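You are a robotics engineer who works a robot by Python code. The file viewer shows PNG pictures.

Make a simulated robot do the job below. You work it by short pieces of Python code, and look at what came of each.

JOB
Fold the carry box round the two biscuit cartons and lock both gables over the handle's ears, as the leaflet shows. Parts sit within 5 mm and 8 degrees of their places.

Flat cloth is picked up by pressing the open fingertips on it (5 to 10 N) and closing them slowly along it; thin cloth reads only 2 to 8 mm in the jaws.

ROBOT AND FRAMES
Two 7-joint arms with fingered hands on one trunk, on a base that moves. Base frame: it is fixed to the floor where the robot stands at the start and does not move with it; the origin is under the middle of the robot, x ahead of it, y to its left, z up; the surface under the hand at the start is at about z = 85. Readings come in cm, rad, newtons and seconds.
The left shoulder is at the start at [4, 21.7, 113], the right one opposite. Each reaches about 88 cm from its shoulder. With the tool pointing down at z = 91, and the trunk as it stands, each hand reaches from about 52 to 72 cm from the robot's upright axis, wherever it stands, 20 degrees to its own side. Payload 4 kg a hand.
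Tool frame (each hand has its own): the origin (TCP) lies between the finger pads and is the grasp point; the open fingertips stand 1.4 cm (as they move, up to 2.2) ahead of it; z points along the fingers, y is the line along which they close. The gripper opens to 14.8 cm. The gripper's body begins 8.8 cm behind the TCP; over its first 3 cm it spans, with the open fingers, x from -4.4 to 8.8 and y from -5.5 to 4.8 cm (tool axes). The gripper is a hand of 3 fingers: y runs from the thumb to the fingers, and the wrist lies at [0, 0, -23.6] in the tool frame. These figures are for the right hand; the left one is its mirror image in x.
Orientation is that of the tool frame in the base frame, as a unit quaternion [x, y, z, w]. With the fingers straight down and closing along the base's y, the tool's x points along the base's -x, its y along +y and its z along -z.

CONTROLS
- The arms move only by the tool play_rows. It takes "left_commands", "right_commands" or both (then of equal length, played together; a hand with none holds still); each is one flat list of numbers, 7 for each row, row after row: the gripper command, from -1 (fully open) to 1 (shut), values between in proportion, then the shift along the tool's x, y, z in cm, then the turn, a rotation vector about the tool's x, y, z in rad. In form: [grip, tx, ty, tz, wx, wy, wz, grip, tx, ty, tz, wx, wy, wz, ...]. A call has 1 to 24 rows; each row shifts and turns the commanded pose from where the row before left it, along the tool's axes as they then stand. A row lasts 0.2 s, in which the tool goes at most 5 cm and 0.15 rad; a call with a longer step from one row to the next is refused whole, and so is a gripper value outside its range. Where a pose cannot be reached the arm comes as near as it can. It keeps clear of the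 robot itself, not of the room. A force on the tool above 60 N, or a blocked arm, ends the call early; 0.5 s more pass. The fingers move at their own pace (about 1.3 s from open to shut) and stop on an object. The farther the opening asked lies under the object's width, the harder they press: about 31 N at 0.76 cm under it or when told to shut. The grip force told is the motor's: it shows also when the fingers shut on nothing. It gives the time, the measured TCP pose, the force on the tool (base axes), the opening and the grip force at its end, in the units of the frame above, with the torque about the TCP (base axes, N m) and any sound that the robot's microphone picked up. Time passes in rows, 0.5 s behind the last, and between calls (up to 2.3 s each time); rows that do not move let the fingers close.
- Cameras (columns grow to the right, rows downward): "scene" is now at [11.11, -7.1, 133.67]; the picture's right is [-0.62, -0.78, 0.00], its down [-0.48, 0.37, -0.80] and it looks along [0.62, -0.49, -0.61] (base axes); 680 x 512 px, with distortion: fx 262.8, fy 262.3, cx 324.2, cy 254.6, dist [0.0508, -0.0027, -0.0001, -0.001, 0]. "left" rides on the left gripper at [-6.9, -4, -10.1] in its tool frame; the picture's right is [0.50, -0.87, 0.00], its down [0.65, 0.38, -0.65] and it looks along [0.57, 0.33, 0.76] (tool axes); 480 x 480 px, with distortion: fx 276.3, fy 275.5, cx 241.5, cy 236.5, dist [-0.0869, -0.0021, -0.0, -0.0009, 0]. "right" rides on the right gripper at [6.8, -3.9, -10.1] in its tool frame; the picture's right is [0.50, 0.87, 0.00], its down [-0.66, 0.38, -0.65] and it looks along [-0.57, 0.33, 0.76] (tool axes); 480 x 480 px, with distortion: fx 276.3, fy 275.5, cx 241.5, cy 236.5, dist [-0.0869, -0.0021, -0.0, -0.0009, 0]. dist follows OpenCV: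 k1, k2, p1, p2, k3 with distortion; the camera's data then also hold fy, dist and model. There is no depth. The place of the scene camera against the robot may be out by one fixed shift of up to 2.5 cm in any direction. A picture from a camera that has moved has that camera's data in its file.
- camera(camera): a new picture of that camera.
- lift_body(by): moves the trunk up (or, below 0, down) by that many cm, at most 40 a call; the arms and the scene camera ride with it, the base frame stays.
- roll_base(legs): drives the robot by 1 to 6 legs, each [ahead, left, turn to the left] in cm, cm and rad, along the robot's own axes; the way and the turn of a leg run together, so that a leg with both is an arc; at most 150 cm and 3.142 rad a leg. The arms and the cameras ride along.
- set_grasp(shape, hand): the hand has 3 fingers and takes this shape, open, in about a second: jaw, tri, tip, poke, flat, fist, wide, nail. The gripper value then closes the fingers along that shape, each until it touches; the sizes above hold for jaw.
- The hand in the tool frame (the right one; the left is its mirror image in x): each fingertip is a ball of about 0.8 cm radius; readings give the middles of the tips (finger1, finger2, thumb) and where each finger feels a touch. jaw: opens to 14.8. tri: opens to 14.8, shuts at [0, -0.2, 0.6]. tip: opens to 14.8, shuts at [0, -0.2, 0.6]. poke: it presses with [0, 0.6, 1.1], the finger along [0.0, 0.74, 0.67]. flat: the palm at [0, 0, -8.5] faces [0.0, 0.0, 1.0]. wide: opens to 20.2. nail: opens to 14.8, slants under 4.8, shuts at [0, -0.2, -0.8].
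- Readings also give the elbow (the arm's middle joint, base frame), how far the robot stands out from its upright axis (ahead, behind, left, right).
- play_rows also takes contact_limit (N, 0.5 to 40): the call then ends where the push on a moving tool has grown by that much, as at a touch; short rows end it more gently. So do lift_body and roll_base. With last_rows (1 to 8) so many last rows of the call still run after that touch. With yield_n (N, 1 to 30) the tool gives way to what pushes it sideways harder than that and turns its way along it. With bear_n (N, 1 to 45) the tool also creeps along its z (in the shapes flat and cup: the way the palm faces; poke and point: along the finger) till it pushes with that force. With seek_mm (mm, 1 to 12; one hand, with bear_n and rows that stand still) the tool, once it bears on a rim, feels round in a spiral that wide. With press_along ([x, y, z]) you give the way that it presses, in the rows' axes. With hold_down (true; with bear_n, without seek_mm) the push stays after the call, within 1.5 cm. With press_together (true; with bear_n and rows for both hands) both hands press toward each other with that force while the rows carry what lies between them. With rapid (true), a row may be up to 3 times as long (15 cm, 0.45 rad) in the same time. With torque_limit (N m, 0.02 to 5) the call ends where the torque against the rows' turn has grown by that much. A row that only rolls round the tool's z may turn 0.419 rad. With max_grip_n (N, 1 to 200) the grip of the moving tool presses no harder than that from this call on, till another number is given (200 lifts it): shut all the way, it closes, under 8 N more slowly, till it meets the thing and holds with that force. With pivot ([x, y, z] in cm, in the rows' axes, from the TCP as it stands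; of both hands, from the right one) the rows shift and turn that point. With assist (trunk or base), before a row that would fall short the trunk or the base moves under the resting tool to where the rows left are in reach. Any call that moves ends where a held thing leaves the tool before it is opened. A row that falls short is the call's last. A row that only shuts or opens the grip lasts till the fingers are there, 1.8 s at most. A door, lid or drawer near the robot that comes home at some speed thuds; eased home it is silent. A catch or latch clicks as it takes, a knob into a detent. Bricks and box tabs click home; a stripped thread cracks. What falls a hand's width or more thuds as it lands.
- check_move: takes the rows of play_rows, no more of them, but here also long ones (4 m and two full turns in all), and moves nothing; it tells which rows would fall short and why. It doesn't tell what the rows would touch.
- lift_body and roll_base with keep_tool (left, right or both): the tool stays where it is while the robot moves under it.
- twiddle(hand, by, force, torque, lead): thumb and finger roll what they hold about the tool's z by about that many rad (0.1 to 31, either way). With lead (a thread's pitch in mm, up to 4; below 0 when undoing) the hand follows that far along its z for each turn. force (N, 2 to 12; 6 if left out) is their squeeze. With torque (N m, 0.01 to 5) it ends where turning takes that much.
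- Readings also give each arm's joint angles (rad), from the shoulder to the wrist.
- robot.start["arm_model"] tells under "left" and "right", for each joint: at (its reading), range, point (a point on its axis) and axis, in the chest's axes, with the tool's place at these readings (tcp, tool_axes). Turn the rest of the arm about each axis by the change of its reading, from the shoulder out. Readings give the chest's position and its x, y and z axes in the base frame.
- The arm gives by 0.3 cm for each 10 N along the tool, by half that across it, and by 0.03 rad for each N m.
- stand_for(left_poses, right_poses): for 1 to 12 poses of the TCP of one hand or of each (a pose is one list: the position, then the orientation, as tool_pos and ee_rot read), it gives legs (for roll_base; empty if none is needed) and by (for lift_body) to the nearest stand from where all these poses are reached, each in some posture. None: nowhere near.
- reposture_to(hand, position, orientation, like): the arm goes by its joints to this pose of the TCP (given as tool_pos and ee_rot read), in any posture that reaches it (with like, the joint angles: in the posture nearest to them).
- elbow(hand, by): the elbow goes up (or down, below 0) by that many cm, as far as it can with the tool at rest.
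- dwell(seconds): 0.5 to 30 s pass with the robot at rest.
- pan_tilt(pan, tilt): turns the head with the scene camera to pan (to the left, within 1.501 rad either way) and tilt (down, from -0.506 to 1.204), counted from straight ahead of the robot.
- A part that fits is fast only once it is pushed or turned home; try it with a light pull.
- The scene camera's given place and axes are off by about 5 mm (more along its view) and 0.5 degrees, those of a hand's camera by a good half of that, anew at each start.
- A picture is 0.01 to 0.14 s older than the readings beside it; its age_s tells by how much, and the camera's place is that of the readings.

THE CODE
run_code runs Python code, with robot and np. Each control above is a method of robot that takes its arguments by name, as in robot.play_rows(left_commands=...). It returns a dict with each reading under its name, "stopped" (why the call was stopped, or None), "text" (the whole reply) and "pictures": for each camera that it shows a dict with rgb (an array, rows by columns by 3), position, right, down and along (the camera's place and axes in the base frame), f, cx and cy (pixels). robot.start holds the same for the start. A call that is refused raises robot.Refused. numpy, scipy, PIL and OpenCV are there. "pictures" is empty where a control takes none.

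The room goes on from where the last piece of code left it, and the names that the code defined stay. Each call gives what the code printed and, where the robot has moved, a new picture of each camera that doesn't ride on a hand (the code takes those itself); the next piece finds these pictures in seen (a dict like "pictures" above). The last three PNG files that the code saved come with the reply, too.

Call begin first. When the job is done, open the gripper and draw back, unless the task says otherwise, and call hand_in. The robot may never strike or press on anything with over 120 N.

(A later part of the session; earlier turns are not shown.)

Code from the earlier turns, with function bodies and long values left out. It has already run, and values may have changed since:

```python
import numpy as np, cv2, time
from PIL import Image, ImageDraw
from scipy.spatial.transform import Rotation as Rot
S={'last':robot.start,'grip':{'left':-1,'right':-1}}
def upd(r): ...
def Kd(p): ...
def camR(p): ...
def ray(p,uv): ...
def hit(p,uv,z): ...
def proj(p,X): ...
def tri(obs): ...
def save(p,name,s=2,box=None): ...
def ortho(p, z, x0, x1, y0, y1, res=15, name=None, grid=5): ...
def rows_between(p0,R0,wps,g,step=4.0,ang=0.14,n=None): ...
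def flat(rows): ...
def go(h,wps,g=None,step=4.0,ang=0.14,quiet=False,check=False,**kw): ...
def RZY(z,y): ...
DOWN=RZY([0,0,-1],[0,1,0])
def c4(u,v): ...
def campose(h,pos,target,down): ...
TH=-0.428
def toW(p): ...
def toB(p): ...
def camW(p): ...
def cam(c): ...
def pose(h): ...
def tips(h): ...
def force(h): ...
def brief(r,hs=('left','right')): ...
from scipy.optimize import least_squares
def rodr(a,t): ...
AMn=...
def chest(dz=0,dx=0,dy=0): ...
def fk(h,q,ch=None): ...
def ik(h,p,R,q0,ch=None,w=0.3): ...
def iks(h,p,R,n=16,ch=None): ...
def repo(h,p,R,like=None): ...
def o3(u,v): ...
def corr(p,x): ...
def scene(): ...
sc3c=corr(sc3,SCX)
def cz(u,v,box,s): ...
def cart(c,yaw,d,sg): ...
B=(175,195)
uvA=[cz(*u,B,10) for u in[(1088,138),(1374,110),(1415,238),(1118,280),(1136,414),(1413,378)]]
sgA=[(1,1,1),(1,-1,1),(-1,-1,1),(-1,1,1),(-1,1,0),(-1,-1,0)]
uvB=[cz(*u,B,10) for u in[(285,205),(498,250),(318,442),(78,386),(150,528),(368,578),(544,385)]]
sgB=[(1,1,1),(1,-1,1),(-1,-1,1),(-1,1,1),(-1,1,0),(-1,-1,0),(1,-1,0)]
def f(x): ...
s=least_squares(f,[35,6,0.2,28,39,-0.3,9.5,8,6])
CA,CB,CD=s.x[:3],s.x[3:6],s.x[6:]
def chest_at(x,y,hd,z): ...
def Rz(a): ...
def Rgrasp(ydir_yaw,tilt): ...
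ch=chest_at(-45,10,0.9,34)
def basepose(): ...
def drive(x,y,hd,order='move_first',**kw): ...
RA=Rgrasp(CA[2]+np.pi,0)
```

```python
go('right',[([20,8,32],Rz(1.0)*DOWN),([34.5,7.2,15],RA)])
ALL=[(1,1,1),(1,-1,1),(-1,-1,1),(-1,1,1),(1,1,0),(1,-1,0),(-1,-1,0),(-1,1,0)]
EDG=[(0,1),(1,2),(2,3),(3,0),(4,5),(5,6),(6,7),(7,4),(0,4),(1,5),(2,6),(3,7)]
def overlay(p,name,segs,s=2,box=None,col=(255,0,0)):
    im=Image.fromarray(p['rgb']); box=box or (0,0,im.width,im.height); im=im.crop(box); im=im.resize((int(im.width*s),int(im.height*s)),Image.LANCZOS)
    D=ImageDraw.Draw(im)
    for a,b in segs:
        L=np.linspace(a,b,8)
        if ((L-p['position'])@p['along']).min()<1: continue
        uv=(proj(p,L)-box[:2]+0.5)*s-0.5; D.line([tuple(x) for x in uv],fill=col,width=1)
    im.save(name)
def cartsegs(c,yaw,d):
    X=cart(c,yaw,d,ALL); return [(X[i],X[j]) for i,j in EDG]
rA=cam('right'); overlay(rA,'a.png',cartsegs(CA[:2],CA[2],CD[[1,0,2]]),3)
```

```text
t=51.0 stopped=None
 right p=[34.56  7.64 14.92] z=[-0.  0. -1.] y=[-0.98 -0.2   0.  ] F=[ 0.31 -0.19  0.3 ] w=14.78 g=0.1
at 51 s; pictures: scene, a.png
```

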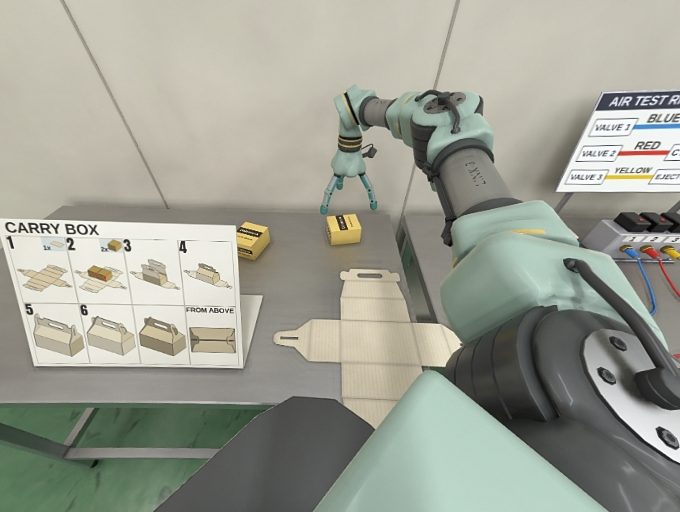

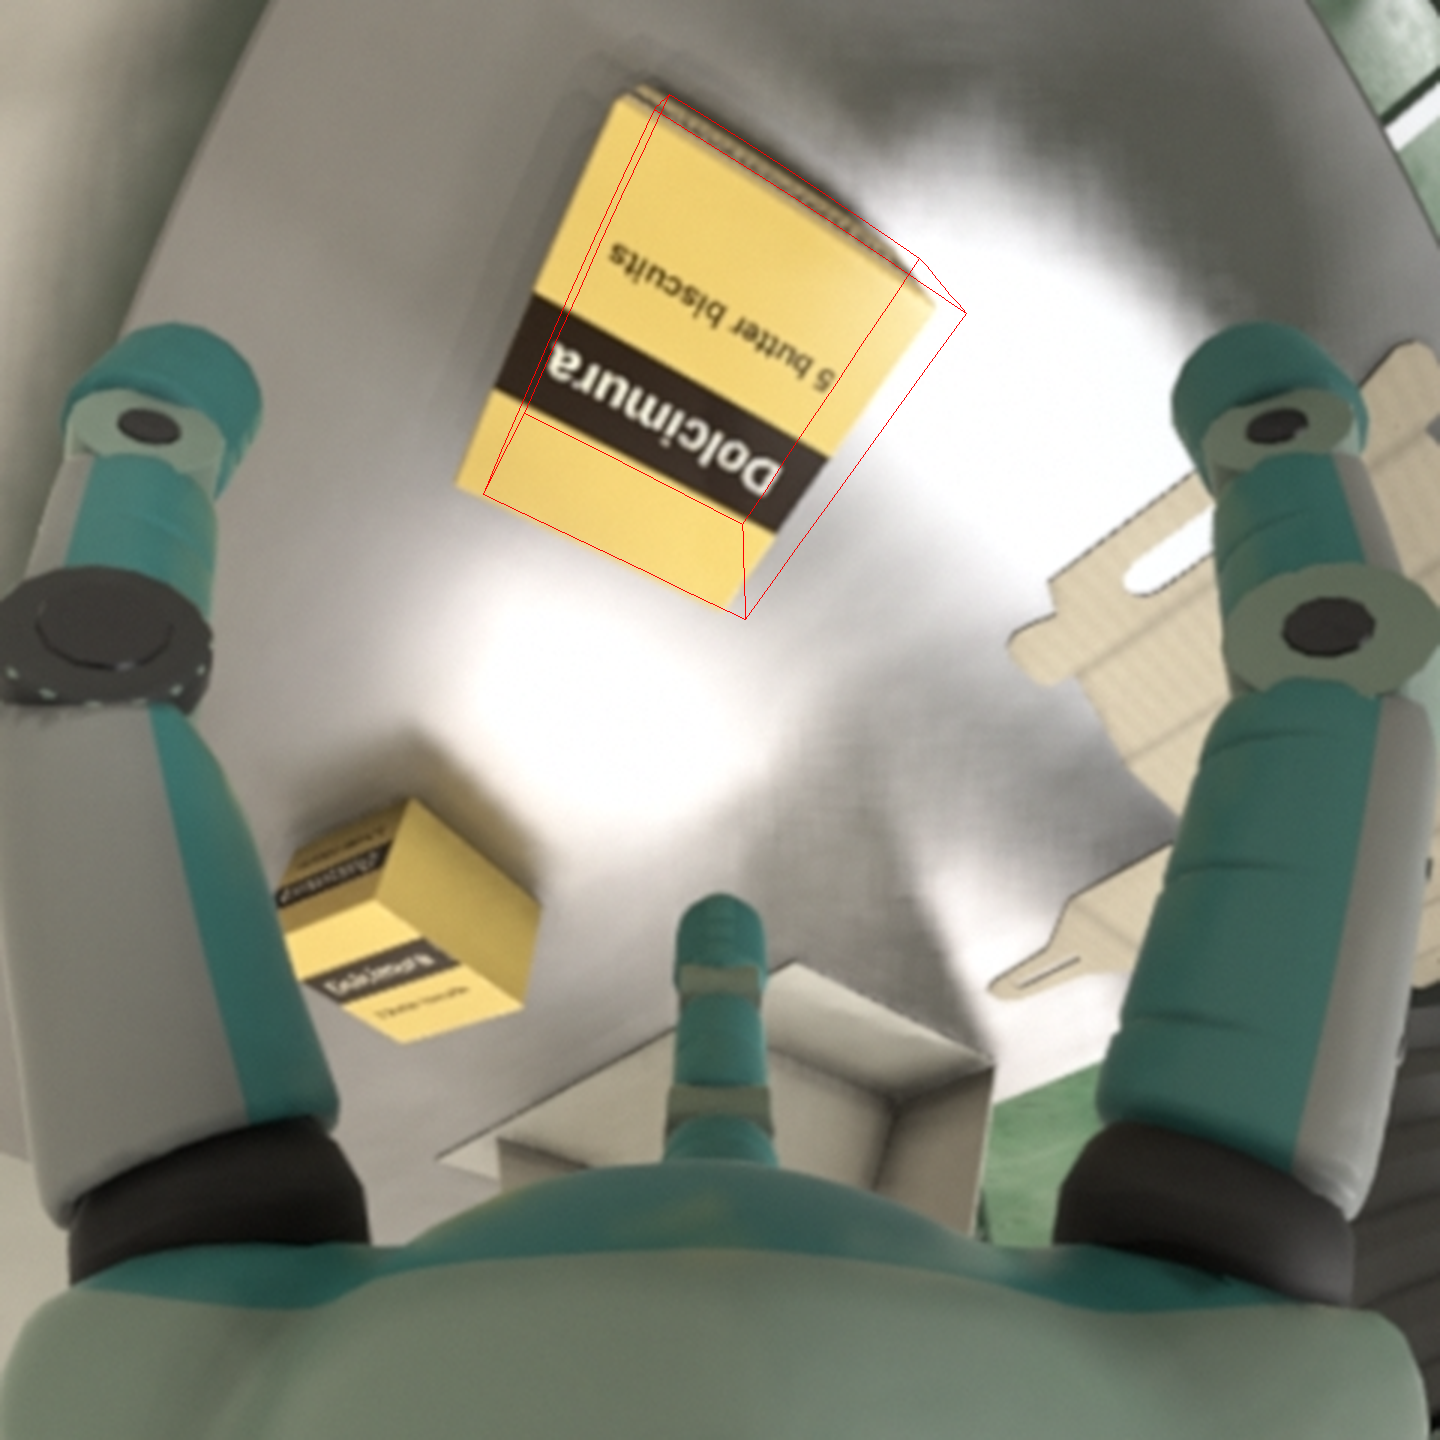

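```python
Z=(0,0)
uv1=[cz(*u,Z,3) for u in[(618,97),(936,304),(725,608),(456,483),(642,85)]]; sg1=[(1,-1,1),(-1,-1,1),(-1,1,1),(1,1,1),(1,-1,0)]
uv2=[cz(*u,Z,3) for u in[(413,798),(541,907),(523,1006),(378,902),(402,1044)]]; sg2=[(1,-1,0),(-1,-1,0),(-1,-1,1),(1,-1,1),(-1,1,1)]
def f(x):
    dA=[x[7],x[6],x[8]]; dB=x[6:9]
    c3=corr(sc3c,np.r_[0,0,0,x[9:12]])
    return np.r_[(proj(rA,cart(x[0:2],x[2],dA,sg1))-uv1).ravel(),(proj(rA,cart(x[3:5],x[5],dB,sg2))-uv2).ravel(),
      (proj(c3,cart(x[0:2],x[2],dA,sgA))-uvA).ravel(),(proj(c3,cart(x[3:5],x[5],dB,sgB))-uvB).ravel(),x[9:12]/0.005]
s=least_squares(f,np.r_[CA,CB,CD,0,0,0]); print(s.x,np.abs(s.fun).max())
CA,CB,CD=s.x[:3],s.x[3:6],s.x[6:9]
def grip(h,g,n=1,**kw):
    r=upd(robot.play_rows(**{h+'_commands':[float(g),0,0,0,0,0,0]*n},**kw)); S['grip'][h]=g; return r
for g in(-0.5,0,0.5,1,-1):
    r=grip('right',g); print(g,r['right_grip_width'],r['right_fingertips'])
```

```text
[35.95  7.59  0.21 29.01 36.38 -0.33  9.49  7.87  5.56  0.   -0.   -0.  ] 1.0006838423231557
-0.5 10.91 [[5.49, 3.14, 0.63], [-5.47, 3.2, 0.54], [0.07, -6.2, 0.56]]
0 7.28 [[3.78, 2.17, 0.67], [-3.84, 2.17, 0.63], [-0.01, -4.51, 0.56]]
0.5 3.74 [[2.2, 1.29, 0.46], [-2.09, 1.24, 0.52], [0.05, -2.65, 0.45]]
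1 0.01 [[0.63, 0.27, 0.59], [-0.5, 0.35, 0.65], [0.05, -0.63, 0.66]]
-1 14.65 [[7.07, 4.09, 0.62], [-6.94, 4.15, 0.57], [0.01, -8.19, 0.61]]
at 60 s; pictures: scene
```

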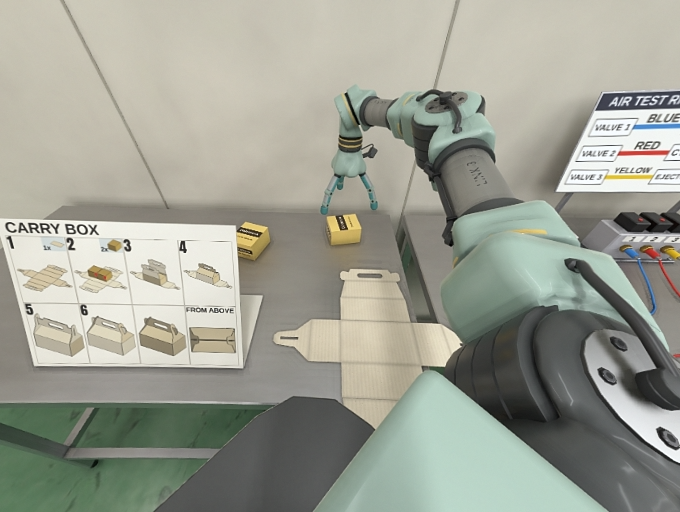

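```python
def fine(h,p,R,tol=0.08,n=2,**kw):
    r=S['last']
    for i in range(n):
        p0,R0=pose(h)
        if np.linalg.norm(p0-p)<tol and (R0.inv()*R).magnitude()<0.008: break
        r=go(h,[(p,R)],quiet=True,**kw)
        if r['stopped']: break
    return r
RA=Rgrasp(CA[2]+np.pi,0)
pA=np.array([CA[0],CA[1],4.4])-RA.apply([0,0.2,0])
fine('right',pA+[0,0,5],RA); brief(S['last'],('right',))
go('right',[(pA,RA)],step=1.0,contact_limit=4)
r=grip('right',1,max_grip_n=12); r=grip('right',1,3); brief(r,('right',)); print(r['right_fingertips'])
p=cam('right'); save(p,'a.png',2)
```

```text
t=61.5 stopped=None
 right p=[36.13  7.67  9.17] z=[ 0.   -0.01 -1.  ] y=[-0.98 -0.21 -0.  ] F=[-0.46  0.78 -0.6 ] w=14.71 g=0.1
t=64.7 stopped=None
 right p=[36.08  7.46  4.68] z=[ 0.  0. -1.] y=[-0.98 -0.21 -0.  ] F=[-0.54 -0.03 -0.6 ] w=14.71 g=0.1
t=68.6 stopped=None
 right p=[36.1   7.51  4.65] z=[ 0.  0. -1.] y=[-0.98 -0.21 -0.  ] F=[ 0.31 -0.19 -0.2 ] w=9.78 g=11.9
  left_mean force: [0.01, 0.41, -0.11]
  right_mean force: [-0.11, -0.02, -0.1]
  right_touch: [[4.9, 2.83, 0.63], [-4.69, 2.62, 0.58], [0.03, -4.48, 0.6]]
[[5.42, 2.82, 0.67], [-5.2, 2.72, 0.62], [-0.08, -5.13, 0.68]]
at 69 s; pictures: scene, a.png
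```

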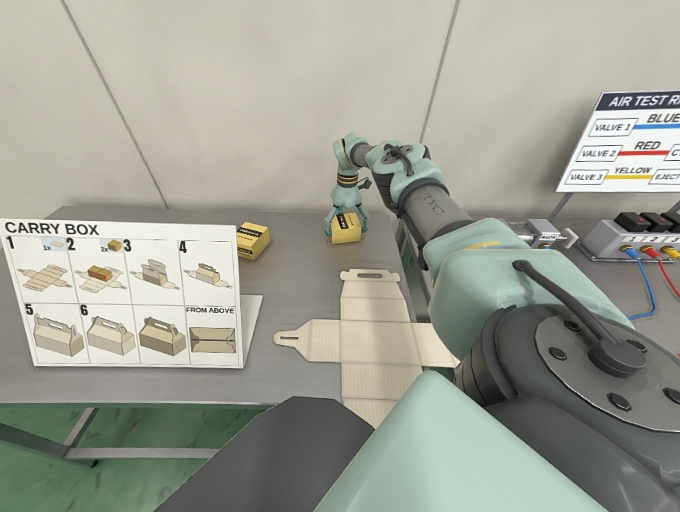

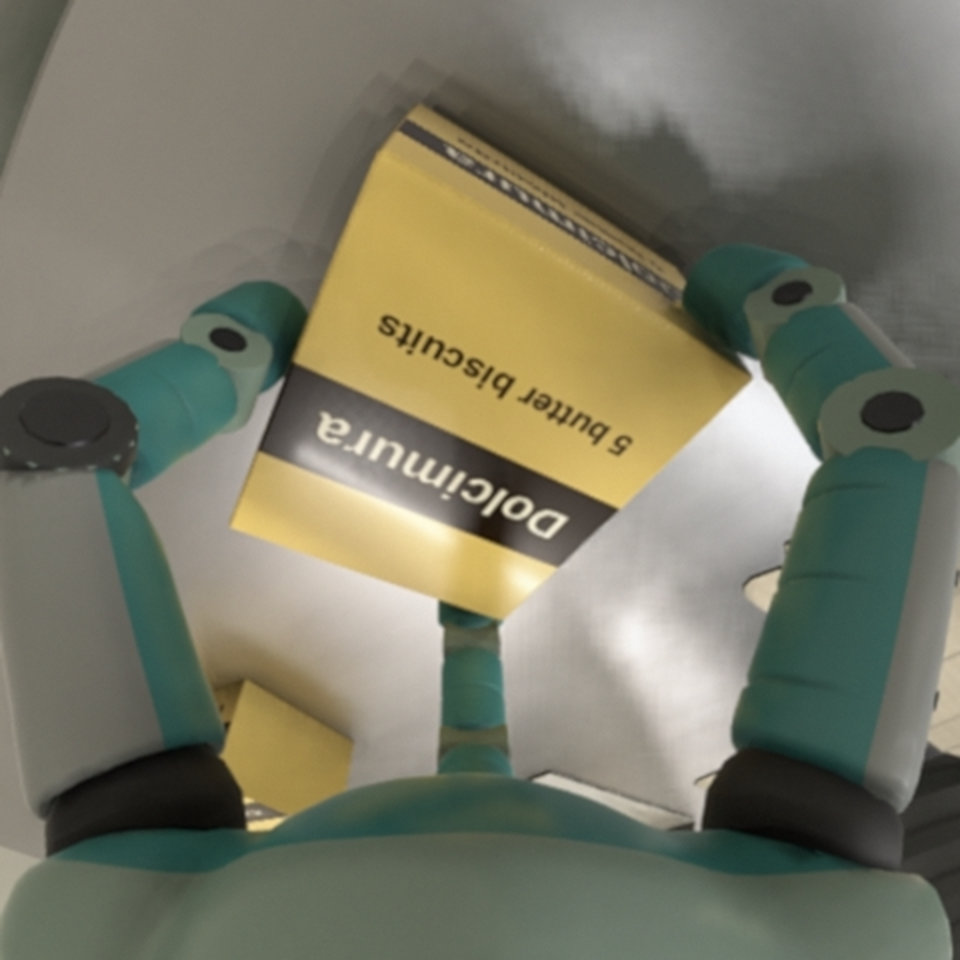

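```python
rg=p; pg,Rg=pose('right')
uv=[cz(*u,Z,2) for u in[(376,154),(752,377),(505,620),(230,525),(420,104)]]; sg=[(1,-1,1),(-1,-1,1),(-1,1,1),(1,1,1),(1,-1,0)]
s=least_squares(lambda x:(proj(rg,cart(x[0:2],x[2],x[3:6],sg))-uv).ravel(),np.r_[CA,CD[[1,0,2]]]); print(s.x,np.abs(s.fun).max())
cin=Rg.inv().apply(np.r_[s.x[:2],0]-pg); print('bottom centre in tool',cin)
go('right',[(pg+[0,0,3],Rg)],step=1.0)
r=go('right',[(pg+[-2,0,14],Rg)],step=2.5); r=upd(robot.dwell(seconds=1.0)); brief(r,('right',))
p=cam('right'); save(p,'a.png',2)
```

```text
[36.72  7.04  0.22  7.39  8.75  6.16] 0.7103132366779619
bottom centre in tool [ 0.61 -0.5   4.65]
t=69.8 stopped=None
 right p=[35.93  7.49  7.66] z=[ 0.  0. -1.] y=[-0.98 -0.21 -0.  ] F=[-0.04  0.09 -0.6 ] w=9.75 g=11.8
  right_touch: [[4.94, 2.88, 0.59], [-4.76, 2.59, 0.66], [-0.01, -4.52, 0.64]]
t=71.9 stopped=None
 right p=[34.03  7.48 18.69] z=[ 0.  0. -1.] y=[-0.98 -0.21 -0.  ] F=[-0.43  0.46  0.1 ] w=9.69 g=12.0
  right_touch: [[4.91, 2.81, 0.63], [-4.69, 2.68, 0.64], [0.06, -4.56, 0.58]]
t=72.9 stopped=None
 right p=[34.04  7.49 18.67] z=[ 0.  0. -1.] y=[-0.98 -0.21 -0.  ] F=[ 0.4  -1.36 -0.6 ] w=9.73 g=11.6
  left_mean force: [0.28, 0.23, -0.09]
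  right_mean force: [0.06, 0.41, -1.15]
  right_touch: [[4.85, 2.85, 0.55], [-4.74, 2.68, 0.61], [-0.02, -4.48, 0.62]]
at 73 s; pictures: scene, a.png
```

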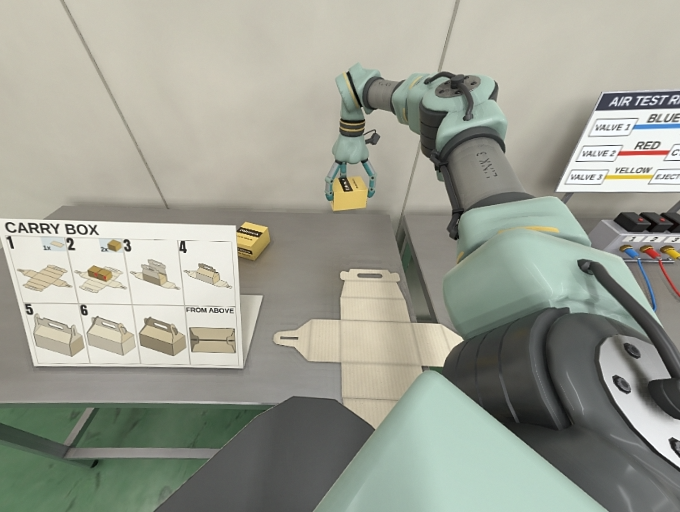

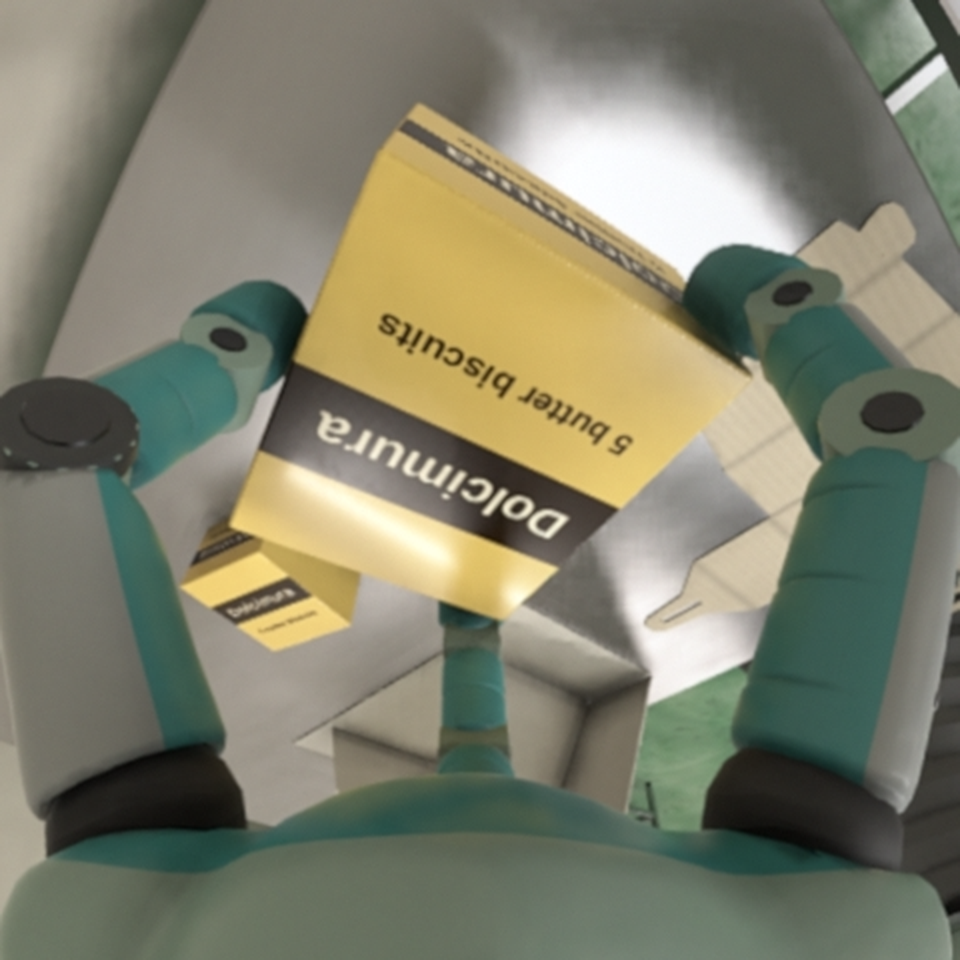

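```python
s=least_squares(lambda x:(proj(rg,cart([x[0],x[1],x[3]],x[2],CD[[1,0,2]],sg))-uv).ravel(),np.r_[CA,0]); print(s.x,np.abs(s.fun).max())
print(Rg.inv().apply(np.r_[s.x[:2],s.x[3]]-pg), 'yaw in hand', s.x[2]-np.arctan2(-Rg.as_matrix()[1,1],-Rg.as_matrix()[0,1]))
cin=np.array([0.1,-0.56,4.65])
drive(-54,8,0.78)
BC=np.array([-2.3,-0.08])
RP=Rz(-0.008)*DOWN
pP=np.array([BC[0],BC[1]+4.1,0.2])-RP.apply(cin)
go('right',[([10,4,17],Rz(0.9)*DOWN),(pP+[0,0,5],RP)],check=True)
```

```text
[36.4   7.46  0.22 -0.03] 1.987849439190768
[ 0.13 -0.28  4.68] yaw in hand 0.008245510361025027
base [-53.95   7.66   0.79] None
every row is in reach
right fingertips at the last pose, as now bent (base frame): [[41.1, -40.3, 94.3], [50.7, -44.8, 94.3], [42.7, -49.7, 94.3]]
at 75 s; pictures: scene
```

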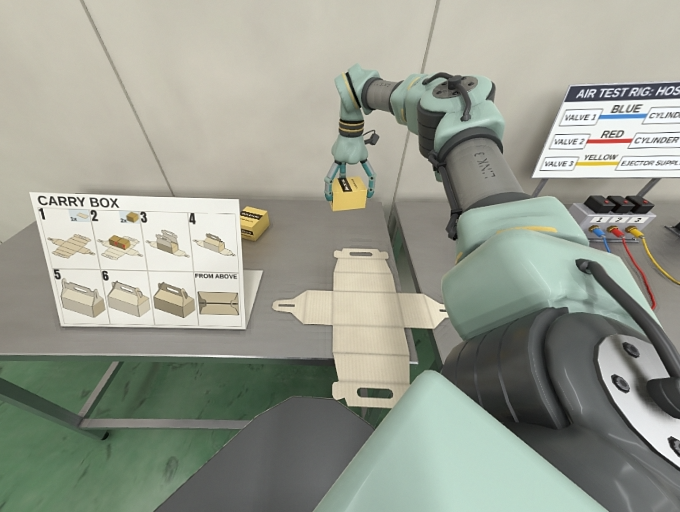

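```python
cin=np.array([0.1,-0.5,4.65]); pP=np.array([BC[0],BC[1]+4.05,0.2])-RP.apply(cin)
go('right',[([10,4,17],Rz(0.9)*DOWN),(pP+[0,0,5],RP)],step=3,ang=0.12)
fine('right',pP+[0,0,1.0],RP,step=2); brief(S['last'],('right',)); print(pP)
HX,HY=5.17,8.42
def blank_segs(c=None,yaw=0,z=0.2):
    c=BC if c is None else c
    L=[[(HX,HY),(HX,-HY),(-HX,-HY),(-HX,HY),(HX,HY)]]
    for s_ in(1,-1):
        L.append([(s_*HX,HY),(s_*12.05,HY),(s_*18,7.2),(s_*18,-7.2),(s_*12.05,-HY),(s_*HX,-HY)]); L.append([(s_*12.05,HY),(s_*12.05,-HY)])
        L.append([(s_*22.45,5.4),(s_*22.45,-5.4)])
        L.append([(HX,s_*HY),(HX,s_*15.55),(2.15,s_*18.85),(1.55,s_*23.3),(0,s_*23.95),(-1.55,s_*23.3),(-2.15,s_*18.85),(-HX,s_*15.55),(-HX,s_*HY)]); L.append([(HX,s_*15.55),(-HX,s_*15.55)])
        L.append([(0,s_*18.25),(0,s_*22.4)])
    out=[]
    for l in L:
        X=Rz(yaw).apply(np.c_[l,np.zeros(len(l))])+[c[0],c[1],z]; out+=[(X[i],X[i+1]) for i in range(len(X)-1)]
    return out
p=cam('right'); overlay(p,'a.png',blank_segs(),3)
```

```text
t=78.5 stopped=None
 right p=[-2.31  4.46  9.84] z=[ 0.  0. -1.] y=[0.01 1.   0.  ] F=[-0.01 -0.22 -0.6 ] w=9.72 g=12.1
  right_touch: [[4.86, 2.82, 0.63], [-4.77, 2.74, 0.57], [-0.05, -4.5, 0.59]]
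t=80.6 stopped=None
 right p=[-2.13  4.27  5.86] z=[ 0.  0. -1.] y=[0.01 1.   0.  ] F=[-0.63  1.14 -1.1 ] w=9.72 g=12.5
  right_touch: [[4.88, 2.84, 0.62], [-4.69, 2.76, 0.57], [-0.01, -4.52, 0.57]]
[-2.2   4.47  4.85]
at 81 s; pictures: scene, a.png
```

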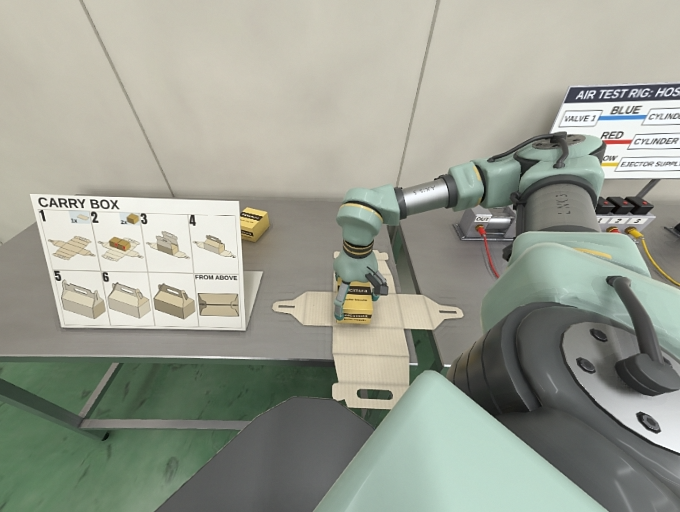

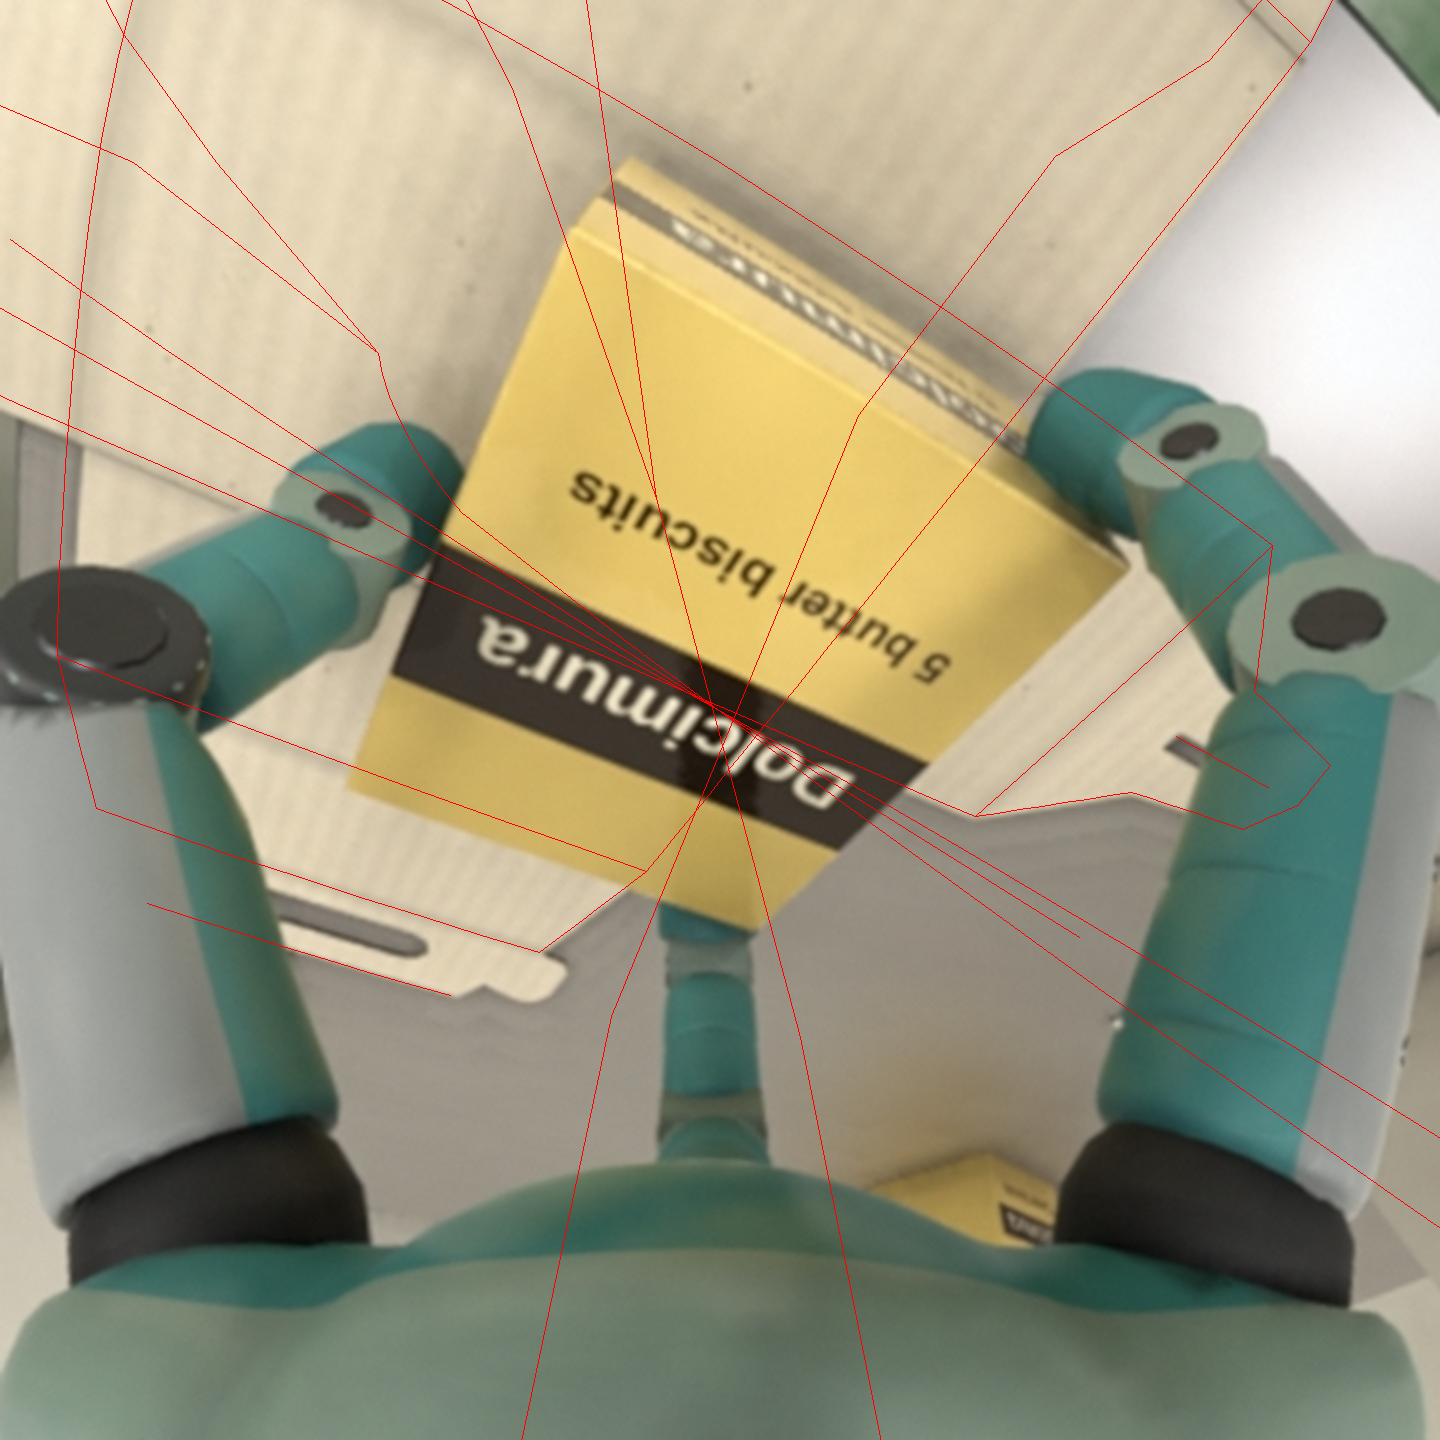

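```python
def overlay(p,name,segs,s=2,box=None,col=(255,0,0)):
    im=Image.fromarray(p['rgb']); box=box or (0,0,im.width,im.height); im=im.crop(box); im=im.resize((int(im.width*s),int(im.height*s)),Image.LANCZOS)
    D=ImageDraw.Draw(im)
    for a,b in segs:
        L=np.linspace(a,b,12); c=(L-p['position'])@camR(p).T
        ok=(c[:,2]>1)&(np.hypot(c[:,0],c[:,1])<1.7*c[:,2])
        if ok.sum()<2: continue
        uv=(proj(p,L[ok])-box[:2]+0.5)*s-0.5; D.line([tuple(x) for x in uv],fill=col,width=1)
    im.save(name)
print(hit(p,[cz(*u,Z,3) for u in[(976,817),(1131,793),(452,996),(1302,62),(80,447),(520,45),(1060,352),(1168,745)]],0.2)-[BC[0],BC[1],0])
p0,R0=pose('right')
go('right',[(p0+[0.12,0.1,-0.4],R0)],contact_limit=2.5)
p0,R0=pose('right')
r=go('right',[(p0+[0,0,-1.0],R0)],step=0.2,contact_limit=2.5)
```

```text
[[  5.16  15.57   0.2 ]
 [  2.19  18.85   0.2 ]
 [ 22.44   5.44   0.2 ]
 [-11.73   8.51   0.2 ]
 [  5.57  -8.13   0.2 ]
 [ -5.14  -2.33   0.2 ]
 [ -5.71   8.31   0.2 ]
 [  0.35  18.3    0.2 ]]
t=81.4 stopped=None
 right p=[-2.09  4.29  5.68] z=[ 0.  0. -1.] y=[0.01 1.   0.  ] F=[ 0.94 -0.12 -0.9 ] w=9.69 g=11.9
  right_touch: [[4.96, 2.83, 0.59], [-4.66, 2.66, 0.59], [0.02, -4.47, 0.66]]
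t=83.1 stopped=stopped in row 5 (right hand): the force on the tool changed by as much as was asked; the commanded pose now lies on the row's line, as far along as the tool got
 right p=[-2.15  4.33  4.86] z=[ 0.  0. -1.] y=[0.01 1.   0.  ] F=[-0.3  -1.02  0.3 ] w=9.56 g=11.9
  right_touch: [[4.9, 2.88, 0.69], [-4.71, 2.7, 0.6], [0.08, -4.42, 0.57]]
  stopped in row 5 (right hand): the force on the tool changed by as much as was asked; the commanded pose now lies on the row's line, as far along as the tool got
at 83 s; pictures: scene
```

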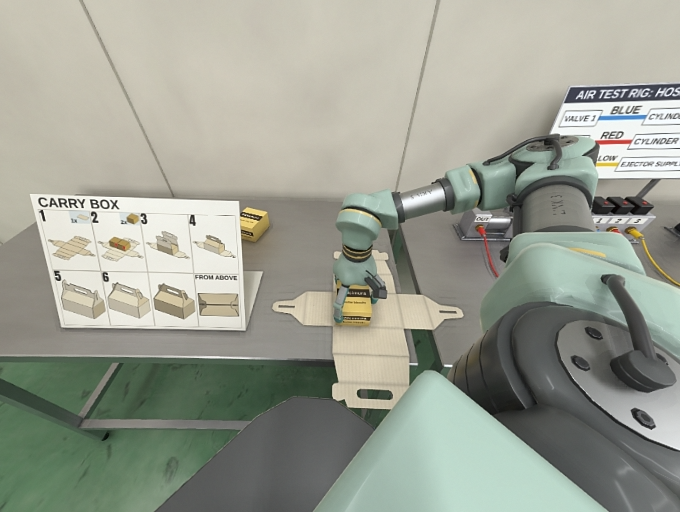

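```python
for g in(-0.3,-0.5,-0.7,-1): grip('right',g)
p0,R0=pose('right')
go('right',[(p0+[0,0,5],R0)],step=2); go('right',[(p0+[0,-3,14],R0)])
p=cam('right'); overlay(p,'a.png',blank_segs()+cartsegs([BC[0],BC[1]+4.0,0.2],0,CD),3)
```

```text
t=88.0 stopped=None
 right p=[-2.11  4.34 10.  ] z=[ 0.  0. -1.] y=[0.01 1.   0.  ] F=[0.67 1.18 0.1 ] w=14.78 g=0.0
t=89.1 stopped=None
 right p=[-2.16  1.3  18.78] z=[-0.  0. -1.] y=[0.01 1.   0.  ] F=[-0.05 -0.13 -0.7 ] w=14.78 g=0.0
at 89 s; pictures: scene, a.png
```

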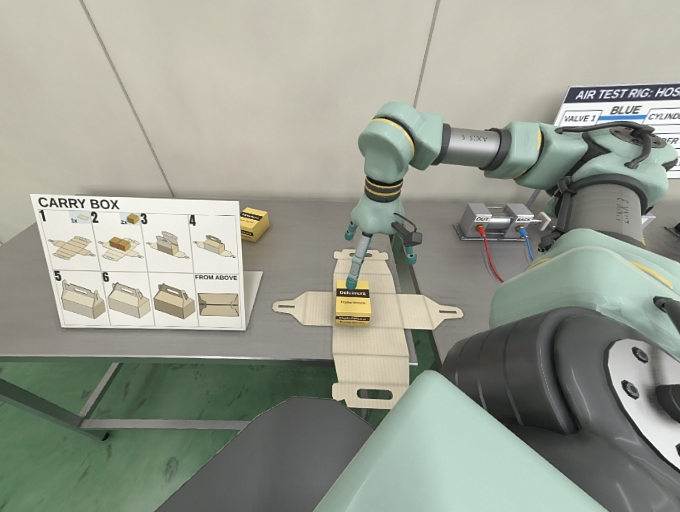

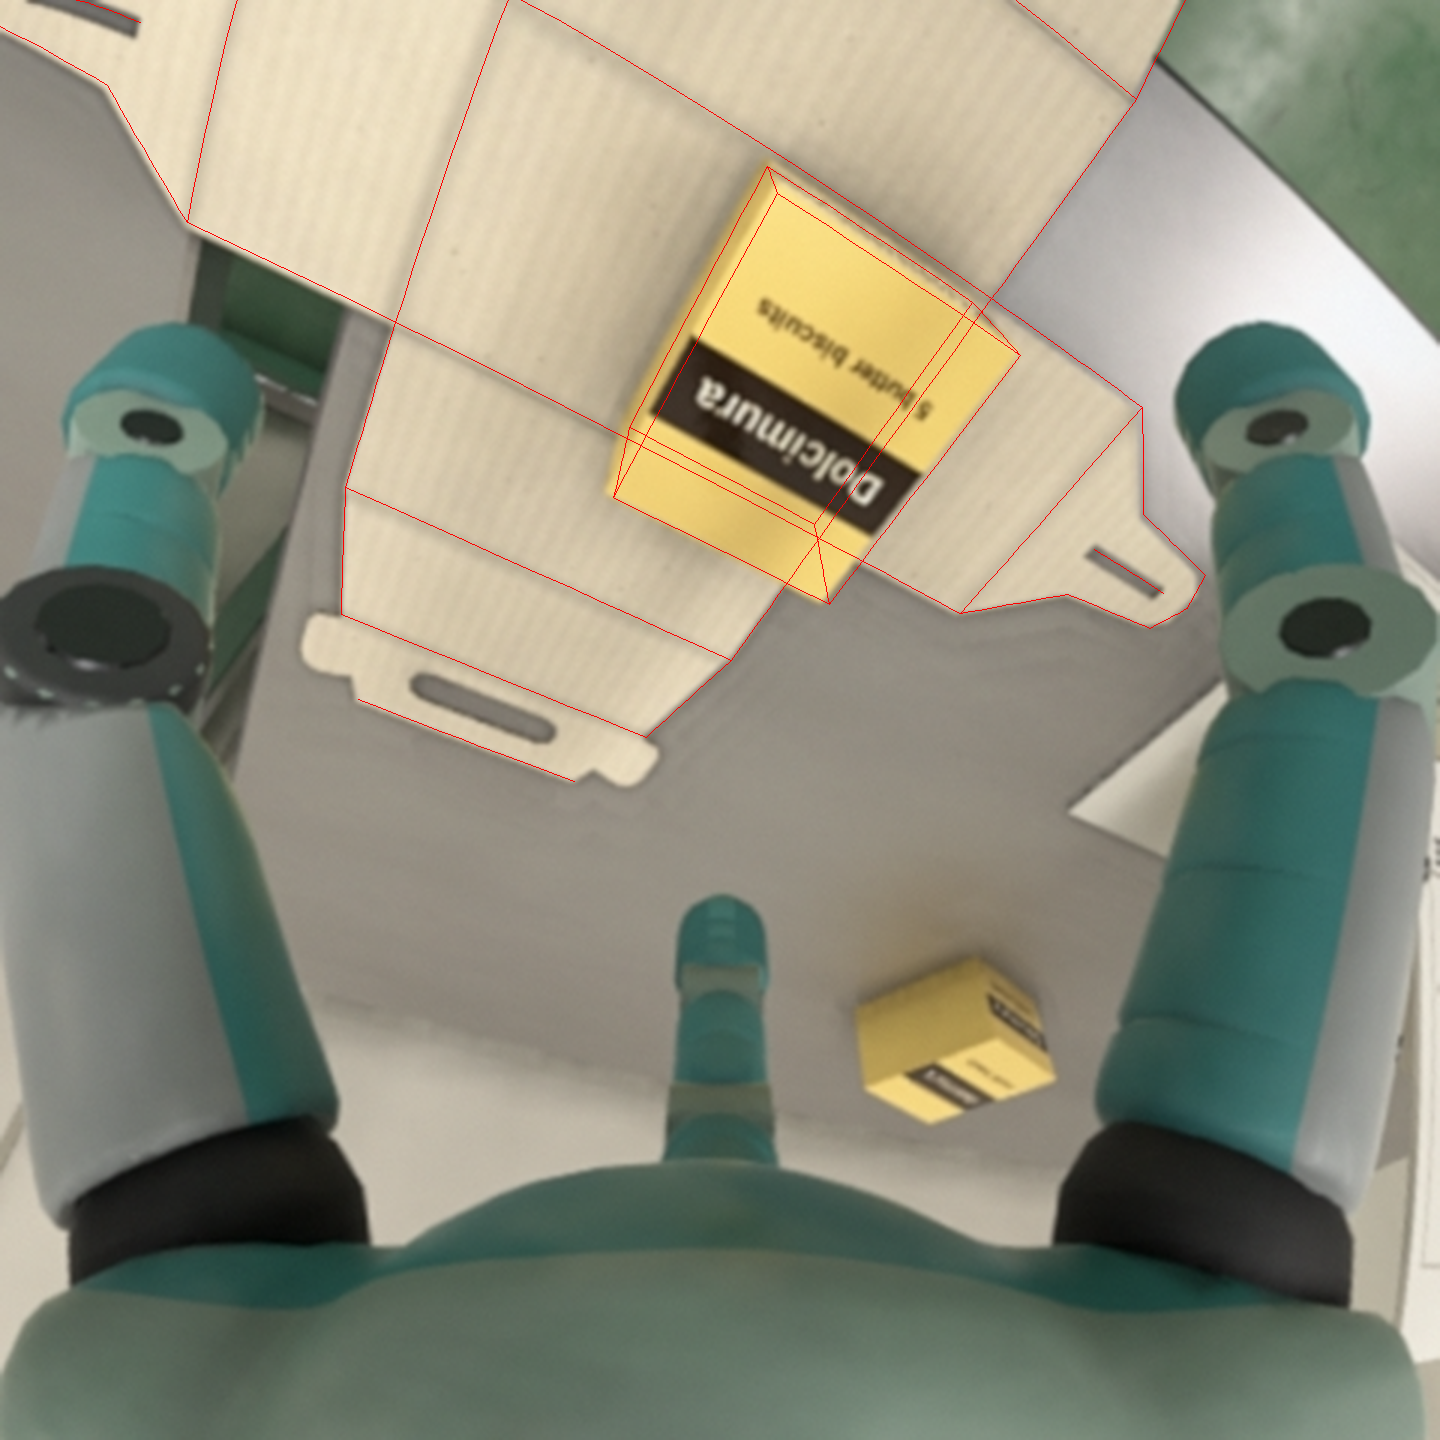

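```python
go('right',[([12,0,20],DOWN)])
drive(-44.5,15,0.93)
upd(robot.pan_tilt(pan=-0.7,tilt=0.7))
RB=Rgrasp(CB[2]+np.pi/2,0.14)
print(pose('right')[0])
go('right',[([28,22,18],RB)])
print(S['last']['right_joint angles'],toW(S['last']['right_elbow']))
q,e_=ik('right',np.array([29,36.4,4.6]),RB,np.array(S['last']['right_joint angles'])); print(q,e_,fk('right',q)[2][[1,3,4,5]])
go('right',[([28.7,35.5,13],RB),([29,36.4,4.6],RB)],check=True)
```

```text
t=90.4 stopped=None
 right p=[12.05 -0.1  19.8 ] z=[-0.01  0.   -1.  ] y=[0. 1. 0.] F=[-0.12  0.27  0.4 ] w=14.78 g=0.1
base [-44.14  15.42   0.93] None
[22.15 16.57 19.86]
t=95.0 stopped=None
 right p=[27.82 22.02 18.03] z=[ 0.04  0.14 -0.99] y=[0.32 0.94 0.14] F=[ 1.2  -0.22 -0.3 ] w=14.78 g=0.1
[1.731, 1.276, -1.669, 1.424, -2.066, 1.794, 2.41] [10.65 -4.43 40.11]
[ 1.39  0.83 -1.58  0.93 -1.98  1.48  2.48] 0.0066145201771034175 [[-24.72   5.59  38.13]
 [ 11.1   11.62  33.22]
 [ 18.22  17.48  31.51]
 [ 27.93  33.28  27.94]]
every row is in reach
right fingertips at the last pose, as now bent (base frame): [[84.2, -21.2, 89.5], [94.5, -30.9, 89.6], [81.0, -35.0, 87.8]]
at 95 s; pictures: scene
```

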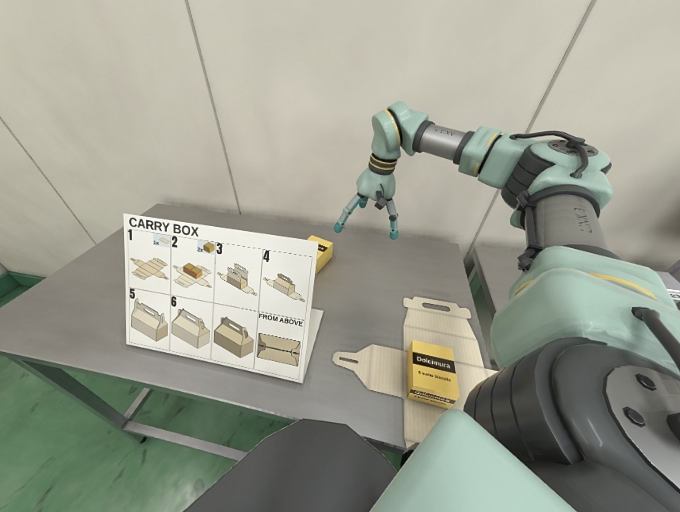

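```python
go('right',[([28.7,35.2,13],RB)],step=3)
rB=cam('right'); overlay(rB,'a.png',cartsegs(CB[:2],CB[2],CD),3)
```

```text
t=96.7 stopped=None
 right p=[28.77 35.14 12.95] z=[ 0.05  0.13 -0.99] y=[0.32 0.94 0.14] F=[0.32 0.26 0.5 ] w=14.78 g=0.1
at 97 s; pictures: scene, a.png
```

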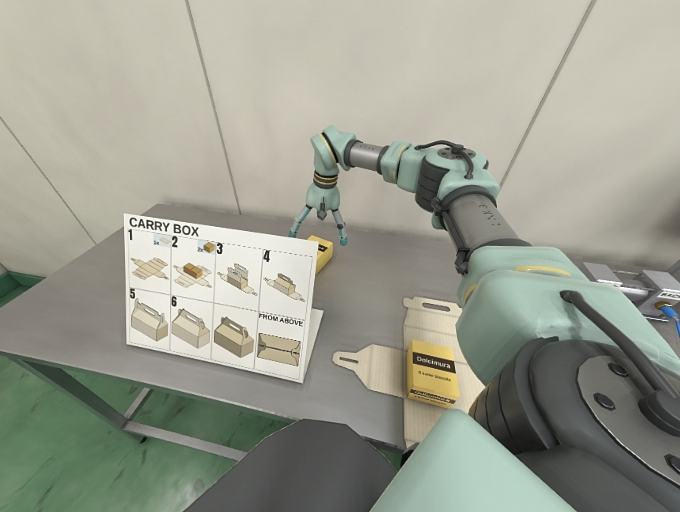

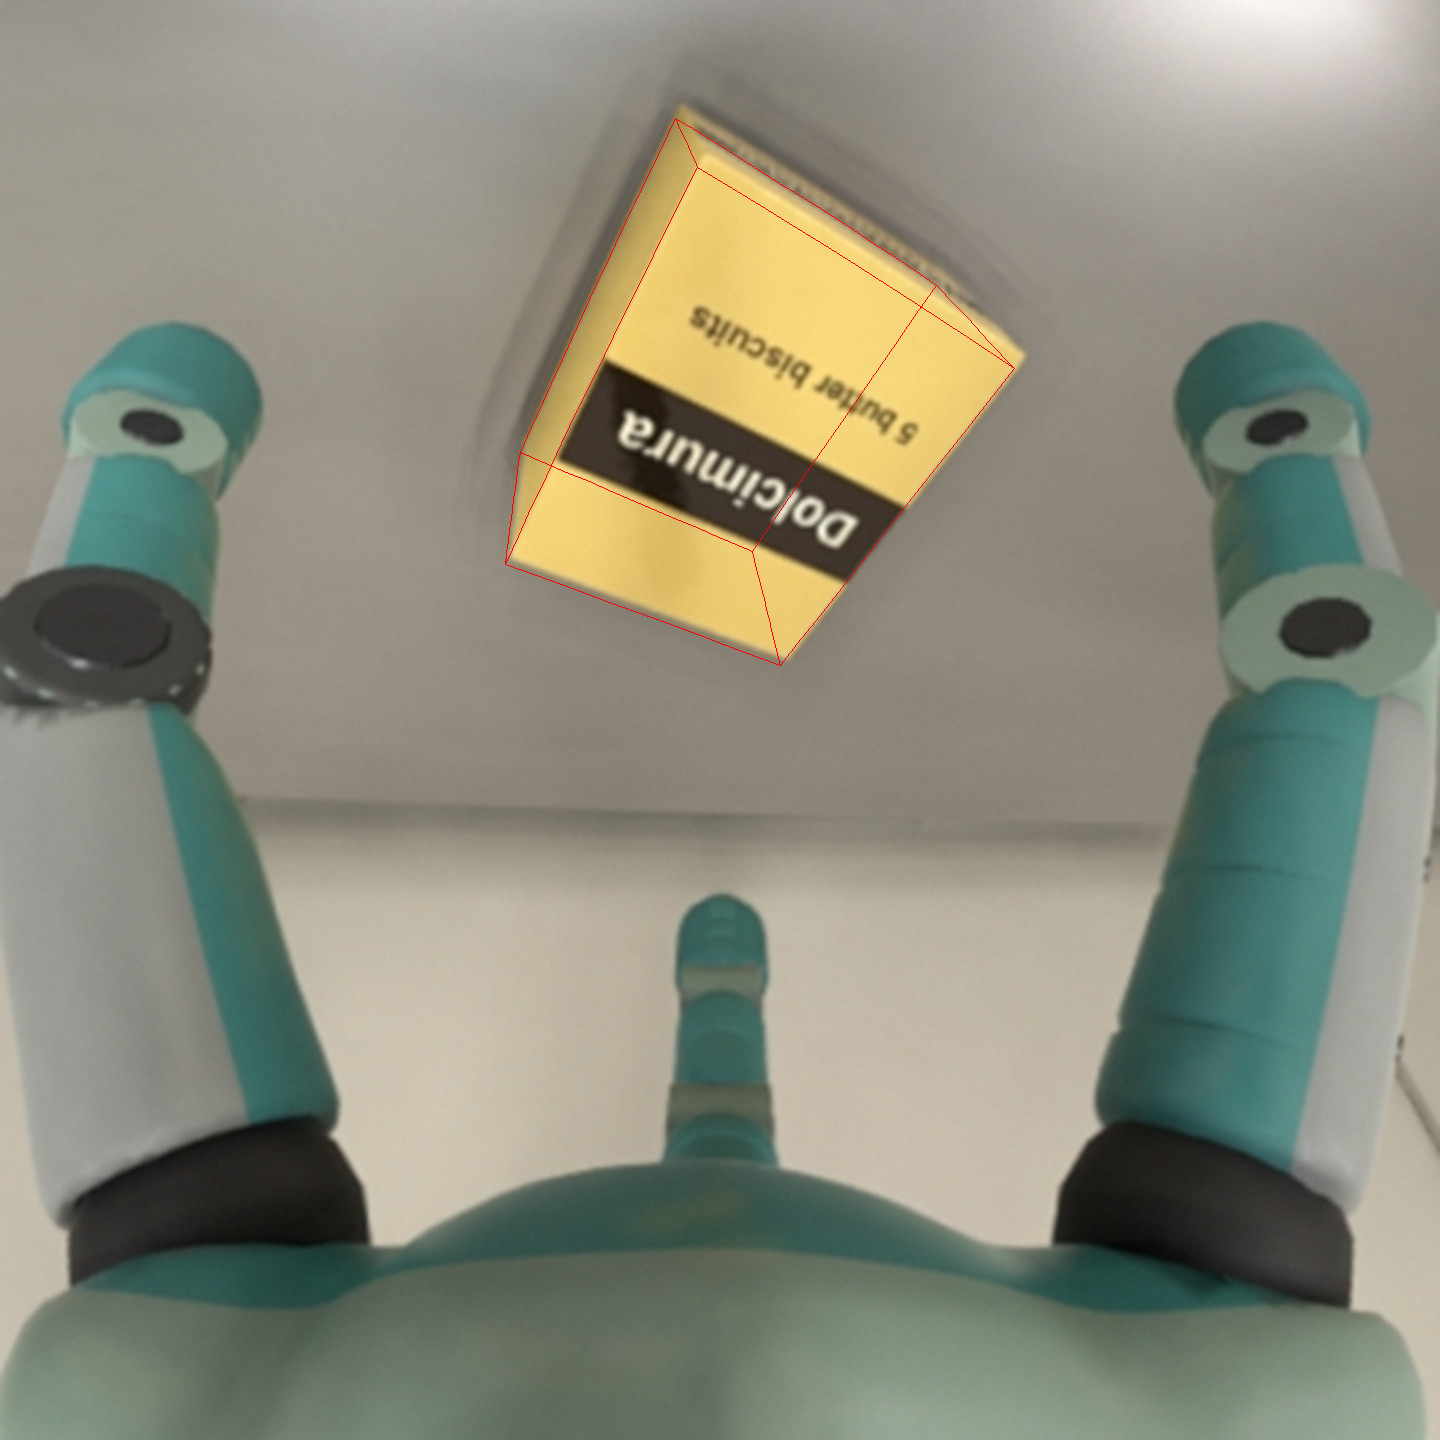

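```python
uv=[cz(*u,Z,3) for u in[(706,152),(1025,355),(780,658),(510,558),(682,103)]]; sg=[(-1,-1,1),(-1,1,1),(1,1,1),(1,-1,1),(-1,-1,0)]
s=least_squares(lambda x:(proj(rB,cart(x[0:2],x[2],CD,sg))-uv).ravel(),CB); print(s.x,np.abs(s.fun).max()); CB=s.x
RB=Rgrasp(CB[2]+np.pi/2,0.14)
pB=np.array([CB[0],CB[1],4.3])+Rz(CB[2]).apply([0,0.1,0])
fine('right',pB+[0,0,4.5],RB,step=2); brief(S['last'],('right',))
go('right',[(pB,RB)],step=1.0,contact_limit=4)
r=grip('right',1,max_grip_n=12); r=grip('right',1,3); brief(r,('right',)); print(r['right_fingertips'])
pg,Rg=pose('right'); rg=cam('right'); save(rg,'a.png',2)
```

```text
[28.72 36.46 -0.33] 1.771746528871347
t=98.5 stopped=None
 right p=[28.95 36.65  8.71] z=[ 0.04  0.13 -0.99] y=[0.32 0.94 0.14] F=[-0.61  0.38  0.  ] w=14.78 g=0.1
t=100.7 stopped=None
 right p=[28.62 36.56  4.45] z=[ 0.05  0.14 -0.99] y=[0.32 0.94 0.14] F=[-0.83 -0.6  -0.3 ] w=14.78 g=0.1
t=105.5 stopped=None
 right p=[28.63 36.56  4.49] z=[ 0.05  0.14 -0.99] y=[0.32 0.94 0.14] F=[-1.25  0.09  1.  ] w=9.56 g=11.8
  left_mean force: [0.17, 0.06, 0.3]
  right_mean force: [-0.4, 0.26, 1.84]
  right_touch: [[4.81, 2.58, 0.67], [-4.85, 2.64, 0.57], [-0.01, -4.36, 0.72]]
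[[5.36, 2.64, 0.6], [-5.41, 2.67, 0.57], [-0.03, -5.06, 0.54]]
at 106 s; pictures: scene, a.png
```

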